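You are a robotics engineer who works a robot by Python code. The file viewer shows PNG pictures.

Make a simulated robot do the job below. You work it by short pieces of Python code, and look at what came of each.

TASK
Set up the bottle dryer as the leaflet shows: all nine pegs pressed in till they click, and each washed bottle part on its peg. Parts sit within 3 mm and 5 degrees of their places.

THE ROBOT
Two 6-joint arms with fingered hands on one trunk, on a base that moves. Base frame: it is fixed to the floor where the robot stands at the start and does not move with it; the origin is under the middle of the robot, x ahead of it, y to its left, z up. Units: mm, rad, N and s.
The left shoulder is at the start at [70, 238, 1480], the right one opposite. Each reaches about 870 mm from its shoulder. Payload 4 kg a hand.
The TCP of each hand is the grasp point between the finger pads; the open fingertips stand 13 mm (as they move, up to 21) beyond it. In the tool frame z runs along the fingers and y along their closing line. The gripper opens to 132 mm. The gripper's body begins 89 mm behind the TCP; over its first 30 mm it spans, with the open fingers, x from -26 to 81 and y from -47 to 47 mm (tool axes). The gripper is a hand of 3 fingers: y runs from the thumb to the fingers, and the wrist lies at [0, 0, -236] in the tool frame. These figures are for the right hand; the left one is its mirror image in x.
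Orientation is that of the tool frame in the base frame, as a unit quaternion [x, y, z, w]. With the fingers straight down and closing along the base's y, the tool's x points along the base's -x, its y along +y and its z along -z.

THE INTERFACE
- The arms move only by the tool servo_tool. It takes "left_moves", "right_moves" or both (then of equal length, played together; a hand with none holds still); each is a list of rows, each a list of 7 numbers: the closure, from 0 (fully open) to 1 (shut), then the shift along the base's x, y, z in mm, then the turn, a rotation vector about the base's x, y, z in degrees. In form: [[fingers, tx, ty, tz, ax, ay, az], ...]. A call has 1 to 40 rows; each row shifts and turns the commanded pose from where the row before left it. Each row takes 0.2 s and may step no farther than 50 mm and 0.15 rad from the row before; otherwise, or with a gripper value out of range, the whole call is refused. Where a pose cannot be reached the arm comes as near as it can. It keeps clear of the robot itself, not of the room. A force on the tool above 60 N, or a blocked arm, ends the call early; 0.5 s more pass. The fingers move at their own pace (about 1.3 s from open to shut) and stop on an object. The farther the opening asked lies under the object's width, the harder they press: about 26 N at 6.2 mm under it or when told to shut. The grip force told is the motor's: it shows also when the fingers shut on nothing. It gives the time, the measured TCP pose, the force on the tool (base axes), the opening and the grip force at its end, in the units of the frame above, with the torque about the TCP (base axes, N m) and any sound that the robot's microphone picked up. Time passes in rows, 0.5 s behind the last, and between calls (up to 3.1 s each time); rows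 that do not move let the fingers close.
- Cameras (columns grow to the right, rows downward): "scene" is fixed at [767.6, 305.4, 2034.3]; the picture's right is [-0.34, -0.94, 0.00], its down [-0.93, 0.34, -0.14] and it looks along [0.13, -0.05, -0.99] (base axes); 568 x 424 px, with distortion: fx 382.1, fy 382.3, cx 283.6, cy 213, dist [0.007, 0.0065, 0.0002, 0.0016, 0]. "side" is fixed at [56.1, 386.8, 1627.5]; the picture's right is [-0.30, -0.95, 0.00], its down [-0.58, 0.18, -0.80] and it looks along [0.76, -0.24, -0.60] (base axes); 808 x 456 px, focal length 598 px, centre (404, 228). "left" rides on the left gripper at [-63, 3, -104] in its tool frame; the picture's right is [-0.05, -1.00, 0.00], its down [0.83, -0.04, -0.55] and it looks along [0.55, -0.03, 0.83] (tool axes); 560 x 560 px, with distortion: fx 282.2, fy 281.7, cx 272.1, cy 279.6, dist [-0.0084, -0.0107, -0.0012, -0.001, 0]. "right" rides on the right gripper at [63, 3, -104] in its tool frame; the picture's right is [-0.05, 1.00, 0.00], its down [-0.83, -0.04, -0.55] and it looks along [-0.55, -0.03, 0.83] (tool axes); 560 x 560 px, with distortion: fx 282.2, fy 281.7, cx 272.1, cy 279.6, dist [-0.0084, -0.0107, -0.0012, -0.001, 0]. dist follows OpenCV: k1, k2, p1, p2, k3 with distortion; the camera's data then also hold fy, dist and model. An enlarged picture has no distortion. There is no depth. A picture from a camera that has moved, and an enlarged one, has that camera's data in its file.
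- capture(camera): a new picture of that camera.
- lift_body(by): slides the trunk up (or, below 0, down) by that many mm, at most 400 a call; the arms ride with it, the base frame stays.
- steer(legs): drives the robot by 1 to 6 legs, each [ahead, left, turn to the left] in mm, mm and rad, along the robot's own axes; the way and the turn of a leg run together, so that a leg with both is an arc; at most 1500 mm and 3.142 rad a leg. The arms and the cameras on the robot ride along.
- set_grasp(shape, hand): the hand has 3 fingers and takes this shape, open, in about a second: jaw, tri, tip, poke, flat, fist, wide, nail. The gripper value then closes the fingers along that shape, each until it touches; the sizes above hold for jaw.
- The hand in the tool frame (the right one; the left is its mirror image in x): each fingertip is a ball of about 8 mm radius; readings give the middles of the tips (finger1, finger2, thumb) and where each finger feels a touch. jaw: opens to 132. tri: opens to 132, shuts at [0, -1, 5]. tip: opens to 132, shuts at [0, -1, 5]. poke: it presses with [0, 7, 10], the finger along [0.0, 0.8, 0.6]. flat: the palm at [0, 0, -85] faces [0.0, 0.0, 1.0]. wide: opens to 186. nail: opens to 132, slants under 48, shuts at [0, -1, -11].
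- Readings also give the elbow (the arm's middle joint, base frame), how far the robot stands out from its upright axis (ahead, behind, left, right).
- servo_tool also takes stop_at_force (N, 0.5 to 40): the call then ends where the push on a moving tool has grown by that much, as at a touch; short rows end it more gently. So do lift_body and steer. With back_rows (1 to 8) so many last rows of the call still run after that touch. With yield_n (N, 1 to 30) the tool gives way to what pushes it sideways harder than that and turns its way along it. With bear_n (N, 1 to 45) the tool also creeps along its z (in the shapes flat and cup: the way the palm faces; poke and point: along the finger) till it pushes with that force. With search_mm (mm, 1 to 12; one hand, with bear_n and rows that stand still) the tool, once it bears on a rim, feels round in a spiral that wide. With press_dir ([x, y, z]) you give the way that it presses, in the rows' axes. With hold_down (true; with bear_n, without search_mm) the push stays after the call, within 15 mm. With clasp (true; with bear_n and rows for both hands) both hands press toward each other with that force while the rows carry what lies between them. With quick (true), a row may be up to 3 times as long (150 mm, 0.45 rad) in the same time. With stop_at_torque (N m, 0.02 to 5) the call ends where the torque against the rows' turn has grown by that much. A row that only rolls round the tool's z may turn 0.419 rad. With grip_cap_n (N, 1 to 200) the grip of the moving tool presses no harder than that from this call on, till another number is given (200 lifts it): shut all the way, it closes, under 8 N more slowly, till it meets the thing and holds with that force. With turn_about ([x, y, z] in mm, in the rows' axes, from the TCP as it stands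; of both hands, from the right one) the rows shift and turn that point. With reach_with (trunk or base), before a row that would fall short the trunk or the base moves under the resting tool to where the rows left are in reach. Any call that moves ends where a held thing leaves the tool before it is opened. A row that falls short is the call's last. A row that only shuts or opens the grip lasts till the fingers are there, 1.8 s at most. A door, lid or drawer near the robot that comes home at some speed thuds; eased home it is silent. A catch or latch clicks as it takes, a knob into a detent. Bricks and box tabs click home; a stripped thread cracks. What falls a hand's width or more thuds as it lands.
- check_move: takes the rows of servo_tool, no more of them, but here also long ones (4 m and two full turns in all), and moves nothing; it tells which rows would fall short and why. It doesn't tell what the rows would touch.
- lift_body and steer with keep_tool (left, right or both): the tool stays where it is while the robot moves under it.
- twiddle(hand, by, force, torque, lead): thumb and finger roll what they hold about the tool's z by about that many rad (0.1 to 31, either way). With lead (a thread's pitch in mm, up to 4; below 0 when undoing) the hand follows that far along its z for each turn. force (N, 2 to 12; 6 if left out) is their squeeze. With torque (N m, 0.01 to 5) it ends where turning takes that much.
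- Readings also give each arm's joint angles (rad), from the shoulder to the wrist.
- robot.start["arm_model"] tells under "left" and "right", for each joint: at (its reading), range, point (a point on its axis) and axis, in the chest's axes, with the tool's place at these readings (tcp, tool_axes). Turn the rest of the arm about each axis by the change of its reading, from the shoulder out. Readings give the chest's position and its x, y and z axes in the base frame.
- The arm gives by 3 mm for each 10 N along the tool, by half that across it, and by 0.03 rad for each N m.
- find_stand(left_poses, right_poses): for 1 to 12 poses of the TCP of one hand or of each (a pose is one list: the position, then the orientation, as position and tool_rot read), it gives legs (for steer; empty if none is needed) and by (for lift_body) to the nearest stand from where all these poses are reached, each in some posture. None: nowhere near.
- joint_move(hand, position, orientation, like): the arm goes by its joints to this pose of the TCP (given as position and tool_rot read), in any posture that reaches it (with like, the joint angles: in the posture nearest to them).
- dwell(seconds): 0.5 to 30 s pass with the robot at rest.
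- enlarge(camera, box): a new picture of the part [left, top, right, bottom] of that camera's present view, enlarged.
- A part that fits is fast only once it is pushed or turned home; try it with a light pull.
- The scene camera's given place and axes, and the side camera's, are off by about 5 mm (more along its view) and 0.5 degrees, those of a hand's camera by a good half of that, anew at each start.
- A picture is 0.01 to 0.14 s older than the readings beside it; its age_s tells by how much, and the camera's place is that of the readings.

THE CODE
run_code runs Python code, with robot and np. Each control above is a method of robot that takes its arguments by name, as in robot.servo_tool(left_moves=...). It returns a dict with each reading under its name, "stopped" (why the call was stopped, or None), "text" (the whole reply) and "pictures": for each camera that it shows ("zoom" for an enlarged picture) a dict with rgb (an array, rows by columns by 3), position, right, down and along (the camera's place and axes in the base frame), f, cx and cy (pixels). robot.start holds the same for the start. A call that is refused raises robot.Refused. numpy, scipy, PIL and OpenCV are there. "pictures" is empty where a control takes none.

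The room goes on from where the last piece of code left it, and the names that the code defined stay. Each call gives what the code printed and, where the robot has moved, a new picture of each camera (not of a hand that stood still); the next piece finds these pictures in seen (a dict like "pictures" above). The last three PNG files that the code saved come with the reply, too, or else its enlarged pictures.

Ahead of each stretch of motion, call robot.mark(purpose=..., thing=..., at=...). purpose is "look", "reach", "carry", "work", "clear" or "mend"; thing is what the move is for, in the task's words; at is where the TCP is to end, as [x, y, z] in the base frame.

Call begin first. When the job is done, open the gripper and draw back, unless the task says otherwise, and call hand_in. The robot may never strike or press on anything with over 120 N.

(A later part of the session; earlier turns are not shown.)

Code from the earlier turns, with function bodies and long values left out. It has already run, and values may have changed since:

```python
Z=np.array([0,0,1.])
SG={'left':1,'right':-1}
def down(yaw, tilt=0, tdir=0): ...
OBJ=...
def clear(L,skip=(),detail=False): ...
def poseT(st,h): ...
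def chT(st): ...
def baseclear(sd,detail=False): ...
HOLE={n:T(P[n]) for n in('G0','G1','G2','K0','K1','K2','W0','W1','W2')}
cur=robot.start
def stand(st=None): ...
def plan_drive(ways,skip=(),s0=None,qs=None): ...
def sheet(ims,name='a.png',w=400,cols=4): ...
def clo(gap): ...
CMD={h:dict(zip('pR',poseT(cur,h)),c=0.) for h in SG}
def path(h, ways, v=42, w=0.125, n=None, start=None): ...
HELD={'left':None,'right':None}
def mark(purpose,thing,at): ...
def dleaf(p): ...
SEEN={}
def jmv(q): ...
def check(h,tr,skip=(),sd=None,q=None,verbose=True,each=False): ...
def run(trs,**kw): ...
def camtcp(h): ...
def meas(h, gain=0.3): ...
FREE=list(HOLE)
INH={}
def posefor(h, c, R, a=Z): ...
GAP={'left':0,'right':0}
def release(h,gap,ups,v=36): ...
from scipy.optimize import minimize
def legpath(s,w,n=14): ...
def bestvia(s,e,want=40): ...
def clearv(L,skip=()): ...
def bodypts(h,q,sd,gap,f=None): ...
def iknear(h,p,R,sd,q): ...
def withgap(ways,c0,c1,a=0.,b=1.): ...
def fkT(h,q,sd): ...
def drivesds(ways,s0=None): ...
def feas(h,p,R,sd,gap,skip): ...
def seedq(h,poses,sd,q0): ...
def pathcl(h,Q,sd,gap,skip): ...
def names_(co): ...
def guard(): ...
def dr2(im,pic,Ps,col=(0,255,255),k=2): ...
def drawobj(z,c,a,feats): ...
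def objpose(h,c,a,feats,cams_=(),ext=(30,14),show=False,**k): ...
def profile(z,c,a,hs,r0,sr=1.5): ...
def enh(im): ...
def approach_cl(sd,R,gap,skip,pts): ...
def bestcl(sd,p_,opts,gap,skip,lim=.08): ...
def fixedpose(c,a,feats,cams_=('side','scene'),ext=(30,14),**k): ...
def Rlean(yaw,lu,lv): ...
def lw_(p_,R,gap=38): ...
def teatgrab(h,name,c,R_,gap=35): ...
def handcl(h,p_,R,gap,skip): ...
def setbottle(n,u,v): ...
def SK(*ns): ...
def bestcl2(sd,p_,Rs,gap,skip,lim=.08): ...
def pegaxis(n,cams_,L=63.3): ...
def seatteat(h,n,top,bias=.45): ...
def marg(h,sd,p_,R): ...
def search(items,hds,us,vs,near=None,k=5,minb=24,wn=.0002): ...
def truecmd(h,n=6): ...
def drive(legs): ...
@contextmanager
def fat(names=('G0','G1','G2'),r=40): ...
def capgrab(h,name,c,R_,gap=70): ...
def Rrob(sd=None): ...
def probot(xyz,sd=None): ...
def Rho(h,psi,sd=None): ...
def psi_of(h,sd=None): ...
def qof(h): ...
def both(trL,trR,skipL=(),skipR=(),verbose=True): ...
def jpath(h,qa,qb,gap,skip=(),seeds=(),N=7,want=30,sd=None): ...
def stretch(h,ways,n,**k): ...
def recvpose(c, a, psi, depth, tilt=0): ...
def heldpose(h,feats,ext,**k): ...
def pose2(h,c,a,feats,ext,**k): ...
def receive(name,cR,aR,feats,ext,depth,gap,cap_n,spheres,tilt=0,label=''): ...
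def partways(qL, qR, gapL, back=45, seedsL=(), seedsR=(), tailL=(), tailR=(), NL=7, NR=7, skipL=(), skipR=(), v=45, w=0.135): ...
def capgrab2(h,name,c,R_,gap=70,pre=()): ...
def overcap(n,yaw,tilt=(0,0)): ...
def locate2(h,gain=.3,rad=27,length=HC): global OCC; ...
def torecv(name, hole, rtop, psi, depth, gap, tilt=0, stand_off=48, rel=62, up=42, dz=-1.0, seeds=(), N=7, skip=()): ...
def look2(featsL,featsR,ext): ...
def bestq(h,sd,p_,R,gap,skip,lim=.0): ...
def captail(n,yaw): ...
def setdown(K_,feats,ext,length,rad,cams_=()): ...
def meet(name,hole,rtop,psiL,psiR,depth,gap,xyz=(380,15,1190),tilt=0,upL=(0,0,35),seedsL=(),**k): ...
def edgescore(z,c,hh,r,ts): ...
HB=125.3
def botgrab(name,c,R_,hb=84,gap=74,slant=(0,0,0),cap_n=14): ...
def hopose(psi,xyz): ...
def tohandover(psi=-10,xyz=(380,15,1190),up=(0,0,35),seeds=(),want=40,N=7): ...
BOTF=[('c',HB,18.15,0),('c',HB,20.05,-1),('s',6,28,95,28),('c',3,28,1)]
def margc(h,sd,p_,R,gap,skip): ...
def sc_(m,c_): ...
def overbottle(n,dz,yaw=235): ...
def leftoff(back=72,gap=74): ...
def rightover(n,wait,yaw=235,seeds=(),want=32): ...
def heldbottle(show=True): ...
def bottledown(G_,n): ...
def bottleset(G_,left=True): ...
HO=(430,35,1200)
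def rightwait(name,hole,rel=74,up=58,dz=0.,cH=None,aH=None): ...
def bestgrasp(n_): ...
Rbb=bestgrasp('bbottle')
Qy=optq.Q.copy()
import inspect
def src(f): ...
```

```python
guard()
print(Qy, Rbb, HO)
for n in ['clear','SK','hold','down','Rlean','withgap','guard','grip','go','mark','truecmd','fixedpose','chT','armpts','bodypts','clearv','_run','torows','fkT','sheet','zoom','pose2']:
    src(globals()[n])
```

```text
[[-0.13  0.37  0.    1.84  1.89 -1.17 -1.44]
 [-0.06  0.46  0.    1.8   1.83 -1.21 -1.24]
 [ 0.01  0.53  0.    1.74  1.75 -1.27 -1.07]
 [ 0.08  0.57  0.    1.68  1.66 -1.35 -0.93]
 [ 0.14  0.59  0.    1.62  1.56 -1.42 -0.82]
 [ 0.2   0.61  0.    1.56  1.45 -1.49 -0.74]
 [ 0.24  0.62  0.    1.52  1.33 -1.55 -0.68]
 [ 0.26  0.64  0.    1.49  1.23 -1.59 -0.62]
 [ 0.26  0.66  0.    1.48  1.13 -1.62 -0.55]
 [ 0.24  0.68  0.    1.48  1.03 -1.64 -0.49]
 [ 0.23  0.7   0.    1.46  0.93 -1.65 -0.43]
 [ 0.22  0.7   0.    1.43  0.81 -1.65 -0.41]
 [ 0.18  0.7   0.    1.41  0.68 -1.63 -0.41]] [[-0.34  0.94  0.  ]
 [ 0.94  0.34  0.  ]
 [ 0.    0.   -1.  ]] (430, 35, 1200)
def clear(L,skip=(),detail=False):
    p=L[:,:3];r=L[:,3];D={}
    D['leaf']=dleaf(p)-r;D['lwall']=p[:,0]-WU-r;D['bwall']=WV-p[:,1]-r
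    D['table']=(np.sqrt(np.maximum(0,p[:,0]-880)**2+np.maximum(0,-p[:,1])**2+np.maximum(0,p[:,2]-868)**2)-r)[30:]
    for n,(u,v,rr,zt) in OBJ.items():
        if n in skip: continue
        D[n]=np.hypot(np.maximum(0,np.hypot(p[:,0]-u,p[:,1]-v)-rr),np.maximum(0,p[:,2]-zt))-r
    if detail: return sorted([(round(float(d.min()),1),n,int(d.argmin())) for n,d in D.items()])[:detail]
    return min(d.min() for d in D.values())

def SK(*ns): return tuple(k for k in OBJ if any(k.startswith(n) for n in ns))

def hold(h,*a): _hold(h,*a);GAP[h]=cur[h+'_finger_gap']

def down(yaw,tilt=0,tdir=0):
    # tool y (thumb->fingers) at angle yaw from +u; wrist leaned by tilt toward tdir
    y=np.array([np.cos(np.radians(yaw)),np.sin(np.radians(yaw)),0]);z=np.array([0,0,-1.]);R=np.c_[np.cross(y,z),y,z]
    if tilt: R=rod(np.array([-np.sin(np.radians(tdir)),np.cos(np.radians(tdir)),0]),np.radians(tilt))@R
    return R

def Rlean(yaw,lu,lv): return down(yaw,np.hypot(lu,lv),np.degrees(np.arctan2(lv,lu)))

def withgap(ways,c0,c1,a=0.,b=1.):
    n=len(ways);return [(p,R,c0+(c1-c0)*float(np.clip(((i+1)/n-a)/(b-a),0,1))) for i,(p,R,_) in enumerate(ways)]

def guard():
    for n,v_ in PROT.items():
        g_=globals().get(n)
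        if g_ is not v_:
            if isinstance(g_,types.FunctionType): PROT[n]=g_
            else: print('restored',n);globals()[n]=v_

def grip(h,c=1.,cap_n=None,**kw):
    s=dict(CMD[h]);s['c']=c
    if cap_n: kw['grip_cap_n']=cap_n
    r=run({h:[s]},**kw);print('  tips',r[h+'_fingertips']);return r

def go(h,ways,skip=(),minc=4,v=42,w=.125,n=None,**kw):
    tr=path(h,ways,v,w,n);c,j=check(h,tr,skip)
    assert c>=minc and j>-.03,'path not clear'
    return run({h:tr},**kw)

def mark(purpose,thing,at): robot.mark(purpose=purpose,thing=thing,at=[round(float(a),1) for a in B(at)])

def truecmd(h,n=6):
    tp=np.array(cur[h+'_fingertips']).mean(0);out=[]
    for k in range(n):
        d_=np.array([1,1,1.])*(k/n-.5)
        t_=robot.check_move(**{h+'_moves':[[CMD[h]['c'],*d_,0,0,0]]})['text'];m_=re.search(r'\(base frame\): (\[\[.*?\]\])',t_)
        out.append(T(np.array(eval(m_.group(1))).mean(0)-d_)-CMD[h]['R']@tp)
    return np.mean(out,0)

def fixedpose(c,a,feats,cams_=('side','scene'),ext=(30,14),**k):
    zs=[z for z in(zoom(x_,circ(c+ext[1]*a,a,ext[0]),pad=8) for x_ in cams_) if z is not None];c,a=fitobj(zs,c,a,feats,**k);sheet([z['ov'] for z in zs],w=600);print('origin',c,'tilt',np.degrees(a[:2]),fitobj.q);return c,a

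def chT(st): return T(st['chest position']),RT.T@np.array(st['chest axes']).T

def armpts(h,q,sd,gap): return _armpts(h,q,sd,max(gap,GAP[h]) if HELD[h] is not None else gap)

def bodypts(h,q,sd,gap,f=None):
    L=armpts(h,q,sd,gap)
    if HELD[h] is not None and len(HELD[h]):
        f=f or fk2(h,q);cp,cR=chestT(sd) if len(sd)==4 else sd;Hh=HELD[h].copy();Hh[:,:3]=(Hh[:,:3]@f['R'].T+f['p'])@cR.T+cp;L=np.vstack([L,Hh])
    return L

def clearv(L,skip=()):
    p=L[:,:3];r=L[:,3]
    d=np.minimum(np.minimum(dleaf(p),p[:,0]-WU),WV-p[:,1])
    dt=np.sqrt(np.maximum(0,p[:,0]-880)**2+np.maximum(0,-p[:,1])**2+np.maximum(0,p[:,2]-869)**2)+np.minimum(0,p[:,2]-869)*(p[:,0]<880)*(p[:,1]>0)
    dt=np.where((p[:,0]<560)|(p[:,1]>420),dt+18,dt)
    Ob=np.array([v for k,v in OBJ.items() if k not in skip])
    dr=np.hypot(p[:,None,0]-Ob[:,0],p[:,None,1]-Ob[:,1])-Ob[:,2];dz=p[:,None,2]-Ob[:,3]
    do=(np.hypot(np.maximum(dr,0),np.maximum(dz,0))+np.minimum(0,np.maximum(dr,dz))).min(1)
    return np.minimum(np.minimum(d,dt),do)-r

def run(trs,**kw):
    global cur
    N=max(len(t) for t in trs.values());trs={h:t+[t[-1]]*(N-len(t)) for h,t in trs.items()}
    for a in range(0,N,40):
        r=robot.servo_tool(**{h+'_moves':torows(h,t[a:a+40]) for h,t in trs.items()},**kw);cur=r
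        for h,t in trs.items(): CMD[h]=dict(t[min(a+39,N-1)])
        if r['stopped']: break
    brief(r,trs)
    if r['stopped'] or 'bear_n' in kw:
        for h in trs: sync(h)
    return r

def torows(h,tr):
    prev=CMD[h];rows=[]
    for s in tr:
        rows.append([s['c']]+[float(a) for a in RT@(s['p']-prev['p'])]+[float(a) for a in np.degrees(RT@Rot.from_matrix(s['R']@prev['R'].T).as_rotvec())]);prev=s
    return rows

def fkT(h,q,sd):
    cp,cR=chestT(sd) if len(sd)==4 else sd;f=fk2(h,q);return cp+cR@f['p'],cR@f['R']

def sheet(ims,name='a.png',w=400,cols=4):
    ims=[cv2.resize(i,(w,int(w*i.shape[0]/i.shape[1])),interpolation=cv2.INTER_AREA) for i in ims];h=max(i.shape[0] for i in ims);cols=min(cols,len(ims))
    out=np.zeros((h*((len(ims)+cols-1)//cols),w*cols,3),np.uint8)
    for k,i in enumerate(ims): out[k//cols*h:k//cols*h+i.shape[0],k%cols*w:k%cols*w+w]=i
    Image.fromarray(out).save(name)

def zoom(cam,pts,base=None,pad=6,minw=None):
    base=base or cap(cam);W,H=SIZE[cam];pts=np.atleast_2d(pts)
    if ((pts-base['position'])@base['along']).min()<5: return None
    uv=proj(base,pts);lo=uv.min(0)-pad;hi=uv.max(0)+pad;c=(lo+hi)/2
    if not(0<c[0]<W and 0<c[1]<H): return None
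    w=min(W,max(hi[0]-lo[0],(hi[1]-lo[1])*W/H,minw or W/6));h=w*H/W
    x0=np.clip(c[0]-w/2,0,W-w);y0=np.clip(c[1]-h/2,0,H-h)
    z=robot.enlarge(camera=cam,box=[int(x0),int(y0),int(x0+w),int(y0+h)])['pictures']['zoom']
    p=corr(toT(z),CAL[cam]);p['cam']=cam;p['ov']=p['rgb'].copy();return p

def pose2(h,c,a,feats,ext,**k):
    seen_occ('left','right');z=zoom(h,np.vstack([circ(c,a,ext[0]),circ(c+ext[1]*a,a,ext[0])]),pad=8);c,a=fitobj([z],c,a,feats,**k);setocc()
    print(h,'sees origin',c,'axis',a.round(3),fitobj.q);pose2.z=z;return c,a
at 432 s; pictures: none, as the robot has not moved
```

```python
guard()
S4=np.array([580,-230,12,1479.3])
sd=chT(cur)
HL_=HELD['left']
pb_=leftoff(72)
l0=CMD['left']
hov=np.r_[OBJ['bbottle'][:2],850.8+85+62]-4.6*Rbb[:,2]
qa=iknear('left',pb_,l0['R'],sd,qof('left'))
qb=iknear('left',hov,Rbb,sd,Qy[-1]);print(qa,qb,jmv(qb))
seeds=seedq('left',[((620,440,1060),down(45,15,180)),((520,480,1025),down(25,5,180)),((400,478,1015),Rbb)],sd,Qy[4])
print(np.array(seeds))
import time;t0=time.time()
with fat(): viaL=jpath('left',qa,qb,76,(),seeds,N=12,want=32)
print(time.time()-t0)
trL=release('left',72,[(pb_,None,None,28)]+withgap(viaL+[(hov,Rbb,None)],clo(72),clo(78)),v=45)
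check('left',trL,each=True)
# right travel pose
G_,p1,R1=overbottle('G2',135,234)
qR=bestq('right',S4,p1,R1,0,());print(qR,jmv(qR))
pT,RTv=fkT('right',qR,sd);print(pT)
```

```text
[ 0.06  0.34  0.    1.69  1.9  -1.53 -0.18] [-0.07  1.09  0.    1.17  1.15 -1.32 -1.02] [1.08 1.25 9.   1.13 1.72 0.69 1.99]
[[ 0.29  0.4   0.    1.63  0.63 -1.76 -0.13]
 [ 0.29  0.54  0.    1.45  0.61 -1.72 -0.61]
 [ 0.11  0.82  0.    1.45  0.81 -1.59 -0.74]]
5.111316680908203
0 [ 807.  212. 1200.] [ 0.06  0.11  0.    1.73  1.67 -1.55 -0.13] (77.7, 'leaf', 53)
1 [ 807.  212. 1200.] [ 0.06  0.11  0.    1.73  1.67 -1.55 -0.13] (77.7, 'leaf', 53)
2 [ 807.  212. 1200.] [ 0.06  0.11  0.    1.73  1.67 -1.55 -0.13] (77.7, 'leaf', 53)
3 [ 792.  217. 1201.] [ 0.05  0.17  0.    1.74  1.72 -1.54 -0.13] (67.8, 'leaf', 53)
4 [ 770.  228. 1203.] [ 0.04  0.25  0.    1.74  1.8  -1.53 -0.15] (55.2, 'leaf', 53)
5 [ 751.  245. 1203.] [ 0.05  0.33  0.    1.71  1.88 -1.53 -0.17] (45.6, 'leaf', 45)
6 [ 739.  267. 1195.] [ 0.08  0.38  0.    1.66  1.88 -1.54 -0.21] (48.5, 'leaf', 45)
7 [ 730.  292. 1177.] [ 0.13  0.42  0.    1.62  1.8  -1.56 -0.27] (59.0, 'leaf', 59)
8 [ 719.  317. 1162.] [ 0.17  0.46  0.    1.57  1.73 -1.58 -0.33] (64.2, 'leaf', 59)
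9 [ 707.  341. 1147.] [ 0.21  0.48  0.    1.53  1.65 -1.6  -0.4 ] (68.3, 'leaf', 62)
10 [ 693.  365. 1132.] [ 0.25  0.51  0.    1.49  1.57 -1.62 -0.47] (59.9, 'leaf', 31)
11 [ 675.  388. 1117.] [ 0.27  0.53  0.    1.46  1.49 -1.63 -0.54] (47.9, 'bwall', 55)
12 [ 652.  410. 1103.] [ 0.29  0.57  0.    1.43  1.41 -1.63 -0.61] (38.0, 'bwall', 55)
13 [ 619.  428. 1090.] [ 0.28  0.62  0.    1.43  1.34 -1.62 -0.65] (27.8, 'leaf', 23)
14 [ 578.  441. 1080.] [ 0.24  0.7   0.    1.45  1.31 -1.6  -0.67] (31.9, 'bwall', 55)
15 [ 537.  450. 1071.] [ 0.19  0.78  0.    1.46  1.29 -1.58 -0.68] (32.0, 'bwall', 55)
16 [ 495.  458. 1063.] [ 0.14  0.85  0.    1.46  1.28 -1.55 -0.69] (32.2, 'bwall', 55)
17 [ 452.  465. 1056.] [ 0.09  0.92  0.    1.44  1.27 -1.52 -0.71] (32.2, 'bwall', 55)
18 [ 410.  472. 1047.] [ 0.05  0.99  0.    1.41  1.26 -1.48 -0.75] (32.1, 'bwall', 55)
19 [ 368.  477. 1038.] [ 0.    1.04  0.    1.37  1.24 -1.45 -0.79] (31.7, 'bwall', 55)
20 [ 326.  483. 1028.] [-0.03  1.07  0.    1.31  1.22 -1.42 -0.86] (31.0, 'bwall', 55)
21 [ 285.  487. 1016.] [-0.05  1.08  0.    1.24  1.18 -1.37 -0.93] (23.6, 'bbottle_n', 29)
22 [ 258.  489. 1006.] [-0.07  1.09  0.    1.19  1.16 -1.34 -0.99] (20.7, 'bbottle_n', 29)
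23 [ 248.  490. 1002.] [-0.07  1.09  0.    1.17  1.15 -1.32 -1.02] (24.5, 'bbottle_n', 29)
left 24 rows; clearance (20.7, 'bbottle_n', 29, 22) joint margin (0.27, 'j1', 0) max dq 0.08 q end [-0.07  1.09  0.    1.17  1.15 -1.32 -1.02]
[-0.28  1.05  0.    2.26  1.03 -1.32 -1.72] [0.87 1.2  9.   0.25 1.83 0.68 1.28]
[1072.47   -9.46 1108.05]
at 432 s; pictures: none, as the robot has not moved
```

```python
guard()
with fat(r=20): viaR=jpath('right',qof('right'),qR,GAP['right'],(),(),N=7,want=32)
trR=[dict(CMD['right'])]*6+path('right',viaR+[(pT,RTv,None)],v=40,w=.125)
print(len(trR),both(trL,trR))
for s in trR[6:]:
    ct,at=INH['right'];print(s['p'].round(),(s['p']+s['R']@(ct+at*HB)).round())
# left fingertips vs. yellow bottle in the first rows
ct,at=INH['right'];r0=CMD['right'];c=r0['p']+r0['R']@ct;a=r0['R']@at
for s in trL[:9]:
    g=132*(1-s['c'])
    tips=np.array([[-12,g/2+8,5],[12,g/2+8,5],[0,-g/2-8,4]])@s['R'].T+s['p'];d=tips-c;ax=d@a;print(ax.round(),np.linalg.norm(d-ax[:,None]*a,axis=1).round())
```

```text
left 24 rows; clearance (20.7, 'bbottle_n', 29, 22) joint margin (0.27, 'j1', 0) max dq 0.08 q end [-0.07  1.09  0.    1.17  1.15 -1.32 -1.02]
right 24 rows; clearance (149.3, 'G2', 166, 11) joint margin (0.24, 'j1', 0) max dq 0.08 q end [-0.28  1.05  0.    2.26  1.03 -1.32 -1.72]
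arm to arm [ -2.   2.   6.   5.   9.  25.  49.  86. 129. 172. 215. 261. 310. 339. 339. 339. 339. 339. 339. 339. 339. 339. 339. 339.]
22 (20.7, 0.24, np.float64(-2.241980258656909))
[ 870.  169. 1195.] [ 782.  226. 1197.]
[ 881.  159. 1190.] [ 793.  216. 1181.]
[ 893.  148. 1184.] [ 807.  204. 1163.]
[ 907.  137. 1177.] [ 823.  191. 1146.]
[ 921.  126. 1171.] [ 841.  178. 1128.]
[ 934.  114. 1165.] [ 859.  164. 1112.]
[ 949.  102. 1158.] [ 878.  148. 1096.]
[ 963.   90. 1152.] [ 899.  132. 1080.]
[ 977.   78. 1146.] [ 921.  115. 1065.]
[ 992.   65. 1139.] [ 944.   96. 1052.]
[1008.   51. 1133.] [ 968.   77. 1039.]
[1024.   36. 1126.] [ 993.   56. 1028.]
[1040.   21. 1120.] [1019.   35. 1018.]
[1057.    6. 1114.] [1046.   12. 1010.]
[1068.   -5. 1110.] [1064.   -3. 1005.]
[1072.   -9. 1108.] [1071.   -9. 1003.]
[84. 83. 84.] [34. 36. 37.]
[84. 83. 84.] [39. 40. 41.]
[84. 83. 84.] [43. 45. 46.]
[100.  99. 100.] [40. 41. 50.]
[124. 123. 124.] [38. 38. 52.]
[150. 148. 150.] [41. 42. 48.]
[169. 169. 171.] [48. 55. 44.]
[187. 190. 193.] [61. 76. 54.]
[205. 210. 217.] [77. 95. 71.]
at 432 s; pictures: none, as the robot has not moved
```

```python
guard()
l0=CMD['left'];d_=pb_-l0['p']
trL=release('left',74,[(l0['p']+.33*d_,None,None,24),(l0['p']+.66*d_,None,None,26),(pb_,None,None,30)]+withgap(viaL+[(hov,Rbb,None)],clo(74),clo(78)),v=45)
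trR=[dict(CMD['right'])]*7+path('right',viaR+[(pT,RTv,None)],v=42,w=.125)
res=both(trL,trR);print(res)
ok=True
for s in trL[:9]:
    g=132*(1-s['c'])
    tips=np.array([[-12,g/2+8,5],[12,g/2+8,5],[0,-g/2-8,4]])@s['R'].T+s['p'];d=tips-c;ax=d@a;rr=np.linalg.norm(d-ax[:,None]*a,axis=1);print(ax.round(),rr.round())
    if 95<ax.min()<135 and rr.min()<42: ok=False
print(ok)
if ok and res[0]>18 and res[1]>.1:
    mark('reach','blue bottle',hov)
    r=run({'left':trL,'right':trR});print(r['text'][:600])
```

```text
left 24 rows; clearance (20.7, 'bbottle_n', 29, 22) joint margin (0.27, 'j1', 0) max dq 0.09 q end [-0.07  1.09  0.    1.17  1.15 -1.32 -1.02]
right 24 rows; clearance (149.3, 'G2', 166, 12) joint margin (0.24, 'j1', 0) max dq 0.08 q end [-0.28  1.05  0.    2.26  1.03 -1.32 -1.72]
arm to arm [ -2.   2.   7.   7.  13.  23.  42.  70. 110. 151. 193. 237. 285. 338. 339. 339. 339. 339. 339. 339. 339. 339. 339. 339.]
(20.7, 0.24, np.float64(-2.241980258656909))
[84. 83. 84.] [34. 36. 37.]
[84. 83. 84.] [39. 41. 42.]
[84. 83. 84.] [44. 46. 47.]
[96. 95. 96.] [44. 46. 47.]
[116. 115. 116.] [44. 46. 47.]
[144. 143. 144.] [43. 45. 48.]
[167. 167. 169.] [48. 54. 44.]
[184. 187. 191.] [60. 74. 53.]
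[203. 208. 214.] [76. 93. 69.]
True
left t 437.9 p [ 248.36  490.14 1001.6 ] err [ 0.66  0.64 -0.8 ] [-0.16  0.17  0.1 ] F [-0.45 -0.01 -0.6 ] gap 76.8 grip 0.0 stop None
right t 437.9 p [1072.53   -9.5  1108.9 ] err [ 0.06 -0.04  0.85] [-0.07  0.08 -0.1 ] F [ 0.63 -0.07 -0.7 ] gap 49.0 grip 13.8 stop None
  > right_touch: [[11.3, 27.9, 4.7], [-8.7, 26.6, 4.1], [0.8, -27.0, 3.8]]
  > left joints allow a turn about the tool's z of: [1.92, -4.014]
  > right joints allow a turn about the tool's z of: [4.712, -1.222]
time: 437.9
left_position: [1204.7, -12.7, 1001.6]
left_tool_rot: [0.923, -0.384, 0.0, -0.002]
left_ft_force: [0.4, 0.2, -0.6]
left_moment: [0.01, 0.0, -0.04]
left_finger_gap: 76.8
left_finger_force: 0.0
left_shape: jaw
left_fingertips: [[-11.8, 46.4, 5.6], [11.5, 47.0, 5.4], [-0.8, -47.9, 3.6]]
left_joint angles: [-0.079, 1.093, 0.0, 1.173, 1.152, -1.318, -1.011]
left_elbow: [1109.5, 274.9, 1331.1]
right_position: [247.1, 96.4, 1108.9]
right_tool_rot: [0.464, 0.869, -0.083, 0.149]
right_ft_force: [-0.6, -0.2, -0.7]
right_moment: [-0.04, 0.03, 0.02]
right_finger_gap: 49.0
right_finger_force: 1
at 438 s; pictures: scene, right, left, side
```

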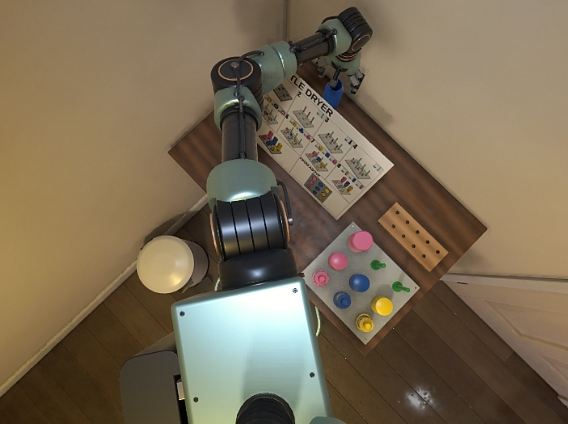

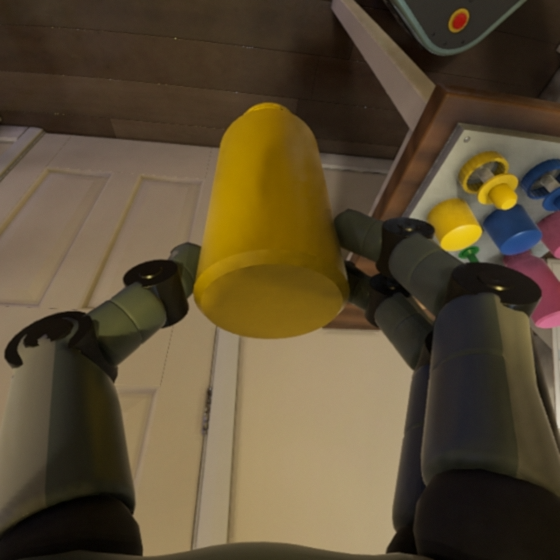

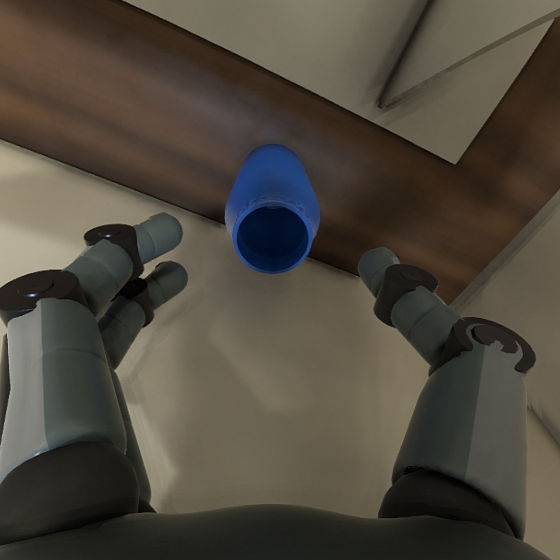

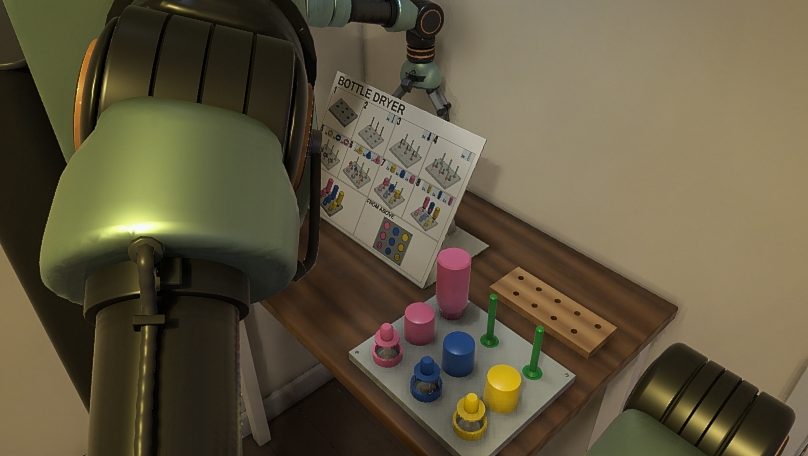

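```python
guard()
h='left';meas(h)
c,a=pose2(h,np.r_[OBJ['bbottle'][:2],850.8],Z,BOTF,(30,HB),pa=.003,searches=(4,2.5,1.5,.8,.6),pc=4);sheet([pose2.z['ov']],w=700)
print(c,a,SEEN[h][0],CMD[h]['p'])
```

```text
left sees origin [247.25 490.25 851.27] axis [0. 0. 1.] (198, 202)
[247.25 490.25 851.27] [0. 0. 1.] [ 247.75  490.64 1001.58] [ 247.81  489.77 1002.16]
at 438 s; pictures: a.png
```

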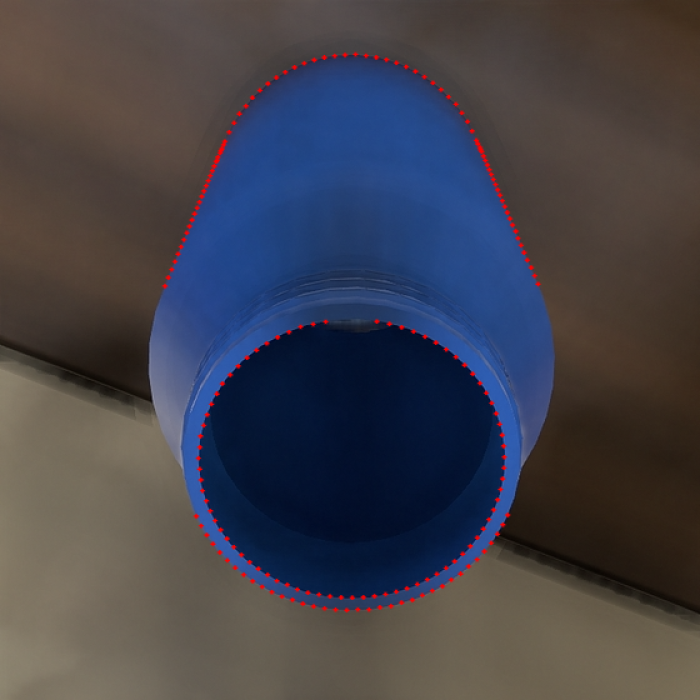

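```python
guard()
mark('reach','blue bottle',c+[0,0,89.6])
c,a=botgrab('bbottle',c,Rbb,hb=85)
print(cur['left_fingertips'],cur['left_finger_gap'])
```

```text
[246.44 489.28 941.3 ]
left 5 rows; clearance (30.4, 'leaf', 40, 0) joint margin (0.69, 'j5', 0) max dq 0.06 q end [ 0.07  0.92  0.    0.95  0.98 -1.27 -1.15]
left t 439.3 p [246.12 490.07 941.  ] err [-0.32  0.79 -0.3 ] [-0.16  0.17  0.1 ] F [ 0.35  0.28 -1.  ] gap 73.4 grip 0.1 stop None
  > right_touch: [[10.8, 27.9, 5.3], [-8.8, 27.0, 3.6], [0.5, -27.1, 4.0]]
  > left joints allow a turn about the tool's z of: [1.745, -4.014]
left sees origin [247.32 488.26 851.7 ] axis [-0.  0.  1.] (202, 202)
ball-p [-0.66  1.63  3.76]
left t 441.0 p [245.49 488.93 939.6 ] err [-0.95 -0.35 -1.7 ] [-0.16  0.17  0.1 ] F [ 1.27 -0.59  0.2 ] gap 48.8 grip 14.1 stop None
  > left_touch: [[-9.8, 27.7, 5.2], [9.1, 27.6, 4.7], [-1.4, -26.5, 4.6]]
  > right_touch: [[11.3, 27.8, 4.9], [-8.2, 26.7, 4.1], [1.3, -27.2, 4.3]]
  > left joints allow a turn about the tool's z of: [1.745, -4.014]
left sees origin [244.78 488.85 850.6 ] axis [0.01 0.   1.  ] (198, 199)
(array([-1.06,  0.78, 88.13]), array([ 0.,  0., -1.]))
[[-12.2, 32.8, 4.3], [11.8, 33.5, 4.4], [0.4, -32.9, 4.0]] 48.8
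at 441 s; pictures: scene, left, side, a.png
```

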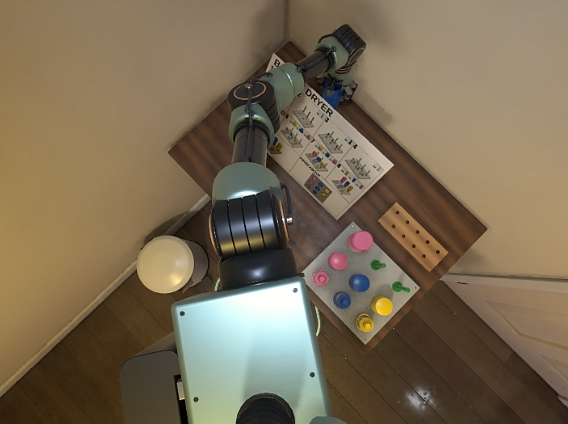

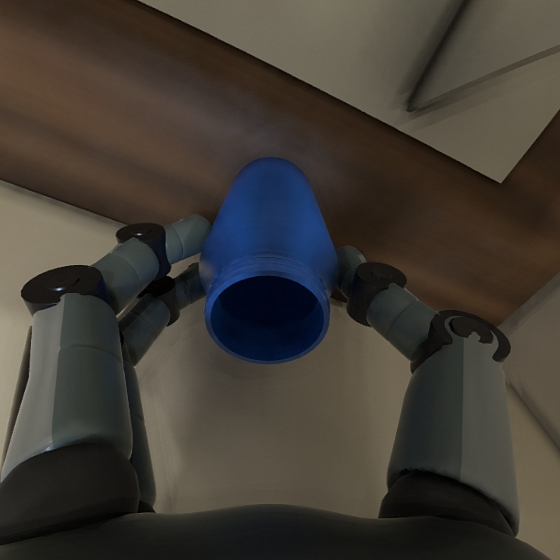

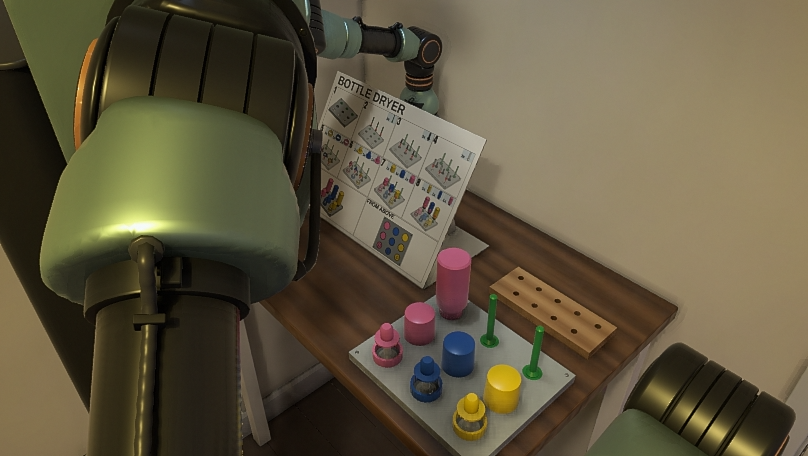

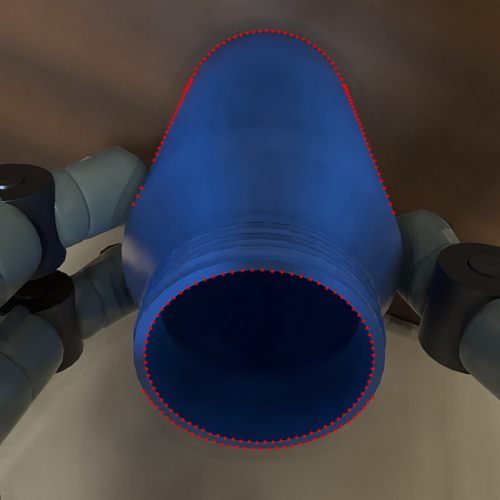

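```python
guard()
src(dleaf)
sd=chT(cur)
seeds=seedq('left',[((330,484,990),Rbb),((420,478,1015),Rbb),((520,480,1030),down(25,5,180)),((620,440,1075),down(45,15,180))],sd,qof('left'))
print(np.array(seeds))
trL,pL,RL,qbL=tohandover(-20,HO,up=(0,0,28),seeds=seeds,want=32,N=12)
check('left',trL,each=True)
print(both(trL,[dict(CMD['right'])]))
print([min(d_[:2] for d_ in clear(L,(),4) if d_[1]!='table') for L in (check('left',trL,verbose=False) and check.Ls)])
```

```text
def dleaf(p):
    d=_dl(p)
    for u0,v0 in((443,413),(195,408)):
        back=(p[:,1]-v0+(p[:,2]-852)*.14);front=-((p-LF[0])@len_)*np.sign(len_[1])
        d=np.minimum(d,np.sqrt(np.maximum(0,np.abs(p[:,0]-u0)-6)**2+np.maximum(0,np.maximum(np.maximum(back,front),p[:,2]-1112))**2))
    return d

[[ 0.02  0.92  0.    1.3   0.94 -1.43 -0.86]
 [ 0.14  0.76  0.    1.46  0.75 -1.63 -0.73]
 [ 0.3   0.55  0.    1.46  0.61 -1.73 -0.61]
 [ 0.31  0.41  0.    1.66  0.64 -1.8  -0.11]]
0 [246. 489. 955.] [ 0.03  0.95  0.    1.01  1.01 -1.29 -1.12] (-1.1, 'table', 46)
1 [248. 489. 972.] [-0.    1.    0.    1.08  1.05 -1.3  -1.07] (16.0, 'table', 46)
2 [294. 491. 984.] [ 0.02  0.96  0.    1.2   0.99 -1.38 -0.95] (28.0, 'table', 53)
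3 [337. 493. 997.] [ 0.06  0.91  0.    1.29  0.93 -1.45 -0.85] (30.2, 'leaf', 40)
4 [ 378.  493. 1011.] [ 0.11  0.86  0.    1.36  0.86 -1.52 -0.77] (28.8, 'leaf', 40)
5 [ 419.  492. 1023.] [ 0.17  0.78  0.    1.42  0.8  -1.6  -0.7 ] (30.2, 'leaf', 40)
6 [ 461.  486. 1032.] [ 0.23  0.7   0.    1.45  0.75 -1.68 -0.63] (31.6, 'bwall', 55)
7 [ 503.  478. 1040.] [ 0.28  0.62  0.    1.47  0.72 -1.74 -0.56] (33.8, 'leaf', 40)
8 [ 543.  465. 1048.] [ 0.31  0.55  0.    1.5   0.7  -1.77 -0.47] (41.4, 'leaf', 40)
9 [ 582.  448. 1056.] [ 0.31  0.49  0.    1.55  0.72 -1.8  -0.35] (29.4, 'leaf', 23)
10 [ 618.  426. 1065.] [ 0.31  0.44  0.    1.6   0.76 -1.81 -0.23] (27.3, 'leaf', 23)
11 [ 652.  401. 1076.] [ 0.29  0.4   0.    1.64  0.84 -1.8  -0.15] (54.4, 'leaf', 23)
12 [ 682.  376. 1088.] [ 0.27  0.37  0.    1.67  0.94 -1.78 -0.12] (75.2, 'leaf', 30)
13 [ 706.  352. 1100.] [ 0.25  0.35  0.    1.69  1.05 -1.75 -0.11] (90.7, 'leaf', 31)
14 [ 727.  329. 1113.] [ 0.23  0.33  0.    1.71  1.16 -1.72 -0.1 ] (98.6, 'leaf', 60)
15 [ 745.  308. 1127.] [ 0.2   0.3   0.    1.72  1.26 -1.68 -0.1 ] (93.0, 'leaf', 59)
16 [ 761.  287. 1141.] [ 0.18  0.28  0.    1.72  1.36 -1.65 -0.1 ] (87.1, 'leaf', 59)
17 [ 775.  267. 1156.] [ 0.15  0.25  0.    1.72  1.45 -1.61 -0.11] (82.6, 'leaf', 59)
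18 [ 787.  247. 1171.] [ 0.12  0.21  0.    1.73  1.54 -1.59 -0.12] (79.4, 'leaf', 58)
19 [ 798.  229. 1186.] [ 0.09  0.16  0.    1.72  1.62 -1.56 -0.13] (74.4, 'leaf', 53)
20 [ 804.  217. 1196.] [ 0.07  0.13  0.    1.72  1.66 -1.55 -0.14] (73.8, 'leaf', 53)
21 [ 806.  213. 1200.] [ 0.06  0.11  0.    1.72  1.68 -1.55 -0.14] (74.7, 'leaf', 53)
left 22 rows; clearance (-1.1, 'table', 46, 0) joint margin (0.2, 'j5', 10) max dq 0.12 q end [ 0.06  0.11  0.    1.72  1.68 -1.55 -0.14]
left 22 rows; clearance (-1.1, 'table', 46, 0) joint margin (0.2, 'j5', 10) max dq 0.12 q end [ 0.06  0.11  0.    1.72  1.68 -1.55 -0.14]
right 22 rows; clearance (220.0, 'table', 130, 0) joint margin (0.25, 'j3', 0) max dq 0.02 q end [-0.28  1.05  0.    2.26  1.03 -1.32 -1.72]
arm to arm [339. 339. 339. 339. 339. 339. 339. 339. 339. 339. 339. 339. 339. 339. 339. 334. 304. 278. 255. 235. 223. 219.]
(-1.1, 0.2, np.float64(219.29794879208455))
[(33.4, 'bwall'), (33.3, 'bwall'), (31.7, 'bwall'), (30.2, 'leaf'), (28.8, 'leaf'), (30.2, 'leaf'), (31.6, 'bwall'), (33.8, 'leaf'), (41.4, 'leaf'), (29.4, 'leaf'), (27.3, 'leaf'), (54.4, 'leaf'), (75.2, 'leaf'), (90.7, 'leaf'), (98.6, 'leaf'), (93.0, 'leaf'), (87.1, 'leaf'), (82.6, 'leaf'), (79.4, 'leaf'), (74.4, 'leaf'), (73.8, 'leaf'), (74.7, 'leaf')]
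at 441 s; pictures: none, as the robot has not moved
```

```python
guard()
mark('carry','blue bottle',pL)
r=run({'left':trL})
s0=stand();via=bestvia(s0,S4);print(s0,via)
for ways in ([S4[:3]],[via,S4[:3]]):
    legs=plan_drive(ways);print(legs)
    for h_ in SG:
        print(h_,[int(clearv(bodypts(h_,qof(h_),s_,cur[h_+'_finger_gap'])).min()) for s_ in drivesds(ways)])
```

```text
left t 446.0 p [ 805.55  210.44 1201.3 ] err [-0.89 -2.48  1.3 ] [ 0.1   0.33 -0.  ] F [ 0.48  0.33 -0.6 ] gap 48.5 grip 13.3 stop None
  > left_touch: [[-8.5, 28.3, 4.3], [9.5, 27.6, 4.9], [-1.0, -27.6, 4.0]]
  > right_touch: [[11.4, 28.2, 4.8], [-9.4, 27.4, 3.6], [1.2, -27.2, 3.7]]
  > left joints allow a turn about the tool's z of: [2.793, -3.142]
[ 604.78 -167.43  -32.82 1479.4 ] [ 684.85 -336.21  -55.96]
base (-10, 'pedal') [ 593. -182.  -21. 1479.] arms [((56.4, 'leaf', 45), 'left'), ((122.5, 'G2', 9), 'right')]
[[-67.72886313824326, 13.410375631487128, 0.7821979943548707]]
left [76, 56, 62, 84, 111, 138, 159, 171]
right [220, 198, 174, 149, 116, 66, 31, 31]
base (16, 'leg1') [ 610. -240.   -2. 1479.] arms [((76.1, 'leaf', 53), 'left'), ((122.5, 'G2', 9), 'right')]
[[-65.04561104895335, -176.47307531611608, -0.4038625633386494], [62.86738006805288, 145.35005373371214, 1.1860605576935201]]
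left [76, 121, 134, 137, 149, 163, 169, 172, 172, 166, 158, 135, 131, 150, 162, 171]
right [220, 247, 281, 320, 362, 407, 453, 476, 476, 392, 311, 240, 186, 131, 46, 31]
at 446 s; pictures: scene, left, side
```

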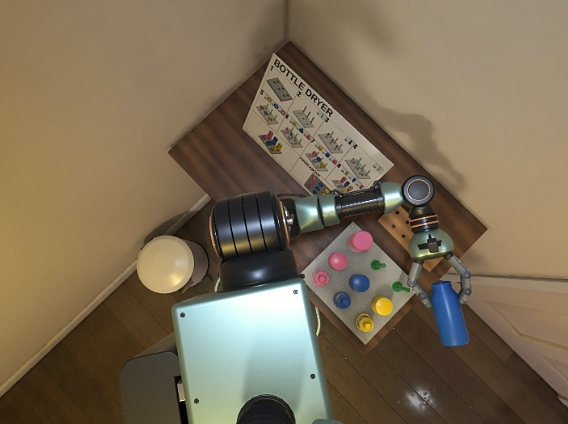

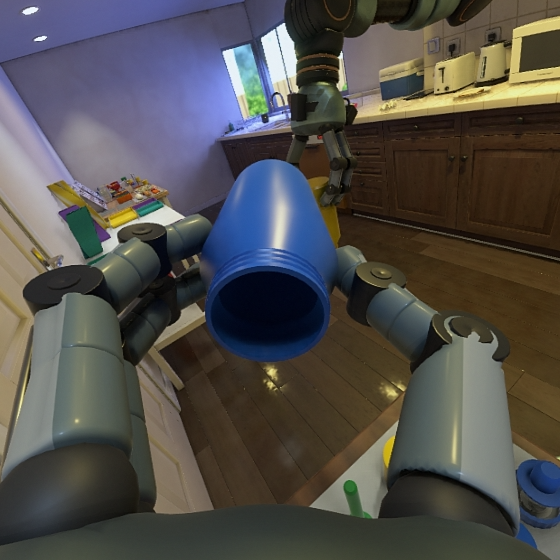

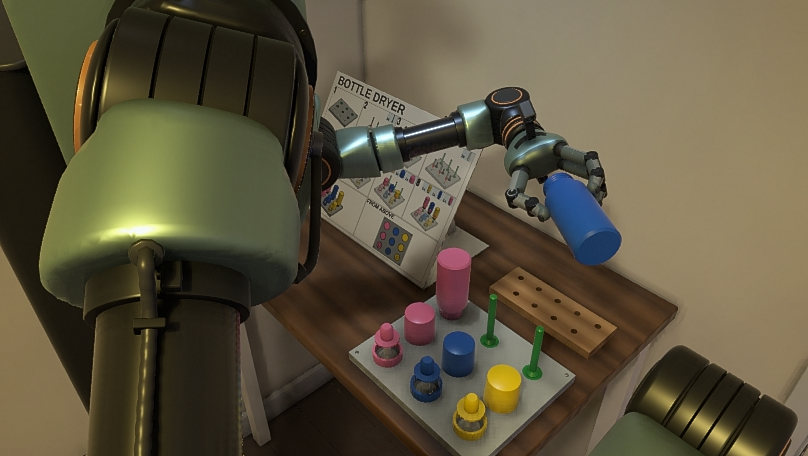

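```python
guard()
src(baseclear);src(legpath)
print(baseclear(s0,True));print(baseclear(S4,True))
def reachq(S):
    out=[]
    for n in('G2','G1'):
        best=(-9,)
        for yaw in(225,235,245,255,265,275):
            m=[]
            for dz in(0,60,130):
                G_,p1,R1=overbottle(n,dz,yaw);q=bestq('right',np.r_[S,1479.3],p1,R1,0,())
                m.append(-1 if q is None else jmv(q).min())
            best=max(best,(round(float(min(m)),2),yaw))
        out.append(best)
    return out
for S in [(580,-230,12),(600,-250,5),(610,-260,0),(620,-270,5),(630,-280,-5),(600,-270,12),(620,-290,10),(640,-250,-10),(640,-220,-15)]:
    S=np.array(S,float);print(S,round(baseclear(np.r_[S,0])),min(round(baseclear(np.r_[p,0])) for p in legpath(s0[:3],S)),reachq(S))
```

```text
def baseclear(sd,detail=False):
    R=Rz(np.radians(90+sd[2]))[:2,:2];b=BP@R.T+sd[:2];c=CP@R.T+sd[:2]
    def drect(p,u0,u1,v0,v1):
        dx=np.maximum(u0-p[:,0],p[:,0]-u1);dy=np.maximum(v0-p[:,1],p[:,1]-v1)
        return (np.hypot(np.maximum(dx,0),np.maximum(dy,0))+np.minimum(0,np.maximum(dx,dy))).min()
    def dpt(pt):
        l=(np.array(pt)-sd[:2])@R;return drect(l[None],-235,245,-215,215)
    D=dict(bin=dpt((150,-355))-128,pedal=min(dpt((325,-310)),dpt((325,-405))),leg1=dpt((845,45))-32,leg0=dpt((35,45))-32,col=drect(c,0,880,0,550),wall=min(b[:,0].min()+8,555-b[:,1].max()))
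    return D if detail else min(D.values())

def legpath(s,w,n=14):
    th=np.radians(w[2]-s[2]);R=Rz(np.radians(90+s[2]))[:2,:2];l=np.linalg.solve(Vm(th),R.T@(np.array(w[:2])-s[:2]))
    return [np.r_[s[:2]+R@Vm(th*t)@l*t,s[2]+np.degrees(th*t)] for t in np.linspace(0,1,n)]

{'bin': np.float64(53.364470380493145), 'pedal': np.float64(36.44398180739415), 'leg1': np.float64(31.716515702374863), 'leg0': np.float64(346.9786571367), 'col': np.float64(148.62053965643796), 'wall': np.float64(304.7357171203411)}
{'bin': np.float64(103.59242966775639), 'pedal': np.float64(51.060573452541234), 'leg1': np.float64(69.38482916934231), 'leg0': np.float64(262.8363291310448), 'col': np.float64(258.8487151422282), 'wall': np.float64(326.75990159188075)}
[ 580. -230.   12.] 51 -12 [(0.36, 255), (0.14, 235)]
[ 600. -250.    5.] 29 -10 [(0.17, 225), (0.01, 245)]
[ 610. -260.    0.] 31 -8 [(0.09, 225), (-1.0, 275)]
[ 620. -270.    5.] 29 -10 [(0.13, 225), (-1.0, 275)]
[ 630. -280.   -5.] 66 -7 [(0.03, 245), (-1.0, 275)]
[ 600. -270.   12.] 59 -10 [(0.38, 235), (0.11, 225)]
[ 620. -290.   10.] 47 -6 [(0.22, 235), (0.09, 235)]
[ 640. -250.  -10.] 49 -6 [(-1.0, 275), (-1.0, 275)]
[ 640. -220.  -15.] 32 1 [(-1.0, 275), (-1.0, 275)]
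at 446 s; pictures: none, as the robot has not moved
```

```python
guard()
def pathclear(s,ways):
    out=[];s=np.array(s[:3],float)
    for w in ways:
        out+=[baseclear(np.r_[p,0]) for p in legpath(s,np.array(w,float),18)];s=np.array(w,float)
    return np.array(out)
def bestvia2(s,e,want=30,k=1,starts=None):
    s=np.array(s[:3],float);e=np.array(e[:3],float)
    def f(x):
        W=list(x.reshape(-1,3))+[e];c=pathclear(s,W);P_=np.array([s]+W);d=np.diff(P_,axis=0)
        return np.sum(np.maximum(0,want-c)**2)*.6+np.linalg.norm(d[:,:2],axis=1).sum()+4*np.abs(d[:,2]).sum()
    R_=[]
    for x0 in starts:
        x0=np.array(x0,float).ravel();R_.append(minimize(f,x0,method='Nelder-Mead',options=dict(maxfev=250*k,xatol=1,fatol=.5,initial_simplex=x0+np.vstack([np.zeros(len(x0)),np.diag([20,20,6]*k)]))))
    r=min(R_,key=lambda r:r.fun);W=list(r.x.reshape(-1,3))+[e];return W,r.fun,pathclear(s,W).min()
t0=time.time()
for e in[(580,-230,12),(590,-250,13)]:
    print(e,bestvia2(s0,e,starts=[(660,-230,-22),(650,-260,-10),(640,-280,0)]),time.time()-t0)
    print(e,bestvia2(s0,e,k=2,starts=[[(660,-220,-27),(630,-280,3)]]),time.time()-t0)
```

```text
(580, -230, 12) ([array([ 672.03, -332.37,  -53.34]), array([ 580., -230.,   12.])], np.float64(837.2403606445413), np.float64(14.861786315462595)) 1.9340558052062988
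(580, -230, 12) ([array([ 661.51, -207.5 ,  -31.15]), array([ 592.12, -249.81,   -0.78]), array([ 580., -230.,   12.])], np.float64(355.52304681278997), np.float64(29.0332592749415)) 4.153940916061401
(590, -250, 13) ([array([ 672.37, -281.63,  -44.53]), array([ 590., -250.,   13.])], np.float64(587.6573150072895), np.float64(21.130781937205242)) 6.920483827590942
(590, -250, 13) ([array([ 660.87, -203.89,  -30.51]), array([ 593.28, -249.48,   -1.57]), array([ 590., -250.,   13.])], np.float64(335.60810323619955), np.float64(29.350670095471937)) 9.18539834022522
at 446 s; pictures: none, as the robot has not moved
```

```python
guard()
e=np.array([582,-234,13.]);print(reachq(e))
ways,f_,c_=bestvia2(s0,e,want=33,k=2,starts=[[(662,-208,-31),(593,-252,-1)]]);print(ways,f_,c_)
legs=plan_drive(ways);print(legs)
cl=[]
for h_ in SG:
    cl.append([int(clearv(bodypts(h_,qof(h_),s_,cur[h_+'_finger_gap'])).min()) for s_ in drivesds(ways)]);print(h_,cl[-1])
pe,_=fkT('right',qof('right'),np.r_[e,1479.3]);print(pe)
if c_>27 and min(map(min,cl))>25:
    mark('carry','yellow bottle',pe)
    drive(legs)
```

```text
[(0.36, 255), (0.16, 235)]
[array([ 666.89, -211.81,  -32.36]), array([ 595.57, -257.29,    0.29]), array([ 582., -234.,   13.])] 375.0783261345475 31.716515702374863
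base (32, 'leg1') [ 599. -253.   -2. 1479.] arms [((76.1, 'leaf', 53), 'left'), ((123.1, 'G2', 9), 'right')]
[[-3.938901546190732, -76.23576980725225, 0.00796044635000179], [-64.27869272824145, 56.74846785735497, 0.5698378036325332], [24.756546952126566, 10.807547809289915, 0.22185303689227892]]
left [76, 84, 93, 103, 113, 123, 133, 138, 138, 102, 91, 102, 118, 139, 164, 173, 173, 172, 172, 172, 173, 174, 176, 177]
right [220, 228, 236, 244, 252, 260, 269, 274, 274, 246, 220, 194, 170, 142, 114, 101, 101, 90, 72, 54, 40, 31, 31, 31]
[ 794.13  213.35 1108.81]
  > left_touch: [[-9.3, 28.0, 4.9], [9.7, 27.3, 4.1], [-0.2, -27.6, 4.0]]
  > right_touch: [[11.0, 28.1, 5.2], [-8.9, 26.1, 4.0], [1.5, -26.8, 4.1]]
stand [ 584.21 -237.45   13.02 1479.5 ] stopped None
at 450 s; pictures: scene, right, left, side
```

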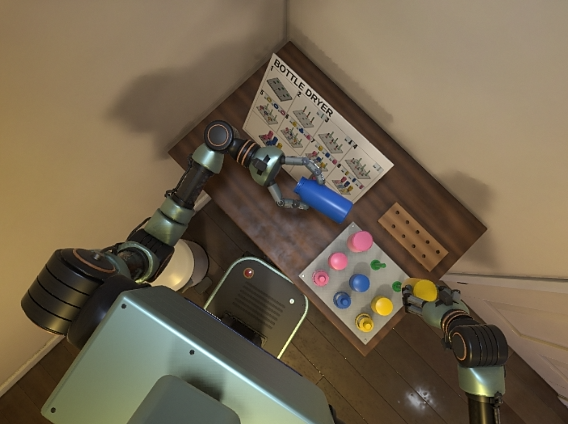

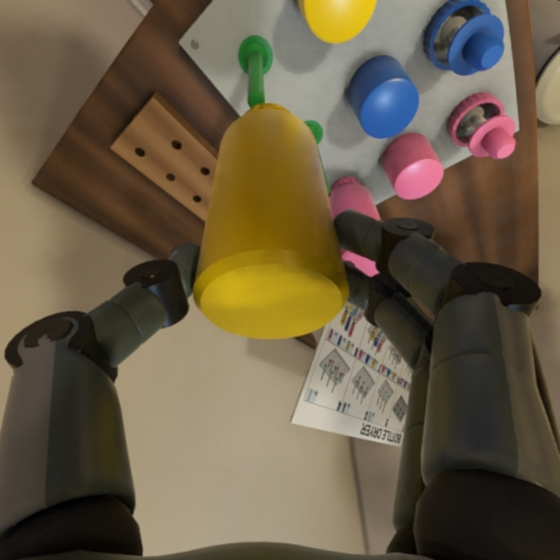

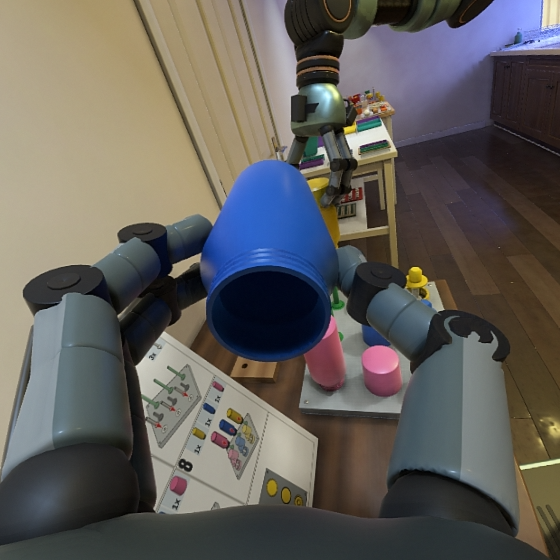

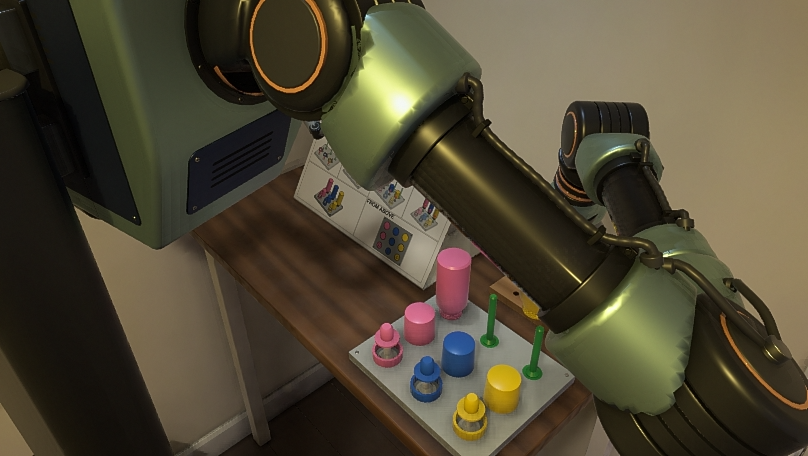

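```python
guard()
h='right';print(CMD[h]['p'],poseT(cur,h)[0],camtcp(h)[0])
locate2(h,.5,28,HB);c,a=heldbottle()
G_=np.r_[HOLE['G2'][:2],869+HB];print('mouth - hole',c+HB*a-np.r_[G_[:2],869],CMD[h]['p'],SEEN[h][0])
```

```text
[ 790.8   211.45 1108.42] [ 790.6   211.93 1108.2 ] [ 790.86  211.07 1108.89]
locate ['G2', 'bcap', 'bteat', 'pcap', 'pteat'] read [ 790.86  211.07 1108.89] seen [ 790.32  211.52 1108.45] cmd [ 790.8   211.45 1108.42] rms 0.76
end [ 789.49  210.8  1129.17] tilt [-0.48  0.56] (180, 187) (array([ -7.23,   0.97, -19.42]), array([0.33, 0.  , 0.95]))
mouth - hole [-10.33  -5.33 134.88] [ 790.56  211.49 1108.44] [ 790.32  211.52 1108.45]
at 450 s; pictures: a.png
```

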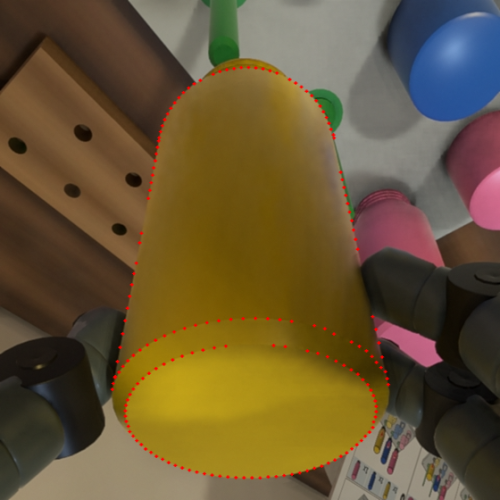

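```python
guard()
mark('carry','yellow bottle',posefor('right',G_,CMD['right']['R'],-Z)[0])
c,a=bottledown(G_,'G2')
```

```text
right 8 rows; clearance (8.5, 'table', 134, 7) joint margin (0.28, 'j3', 0) max dq 0.08 q end [-0.28  0.61  0.    1.95  0.75 -1.32 -2.11]
[(23.3, 'ycap'), (19.3, 'ycap'), (19.3, 'ycap')]
right t 452.7 p [798.88 218.68 982.4 ] err [-0.88  0.8   0.82] [ 0.13  0.32 -0.06] F [-0.45  0.21 -1.  ] gap 48.7 grip 14.2 stop None
  > left_touch: [[-9.0, 28.2, 4.6], [9.0, 27.0, 4.6], [-1.6, -26.6, 3.8]]
  > right_touch: [[10.9, 26.9, 4.3], [-8.6, 25.4, 3.2], [1.1, -26.8, 3.6]]
  > right joints allow a turn about the tool's z of: [5.061, -0.873]
locate ['bcap'] read [800.7  216.63 982.47] seen [800.29 216.43 982.99] cmd [799.76 217.88 981.58] rms 0.25
end [ 799.51  215.88 1003.85] tilt [-0.27  0.14] (188, 192) (array([ -7.17,   0.89, -19.6 ]), array([0.32, 0.  , 0.95]))
mouth - hole [ 0.17 -1.17  9.55]
at 453 s; pictures: scene, right, side, a.png
```

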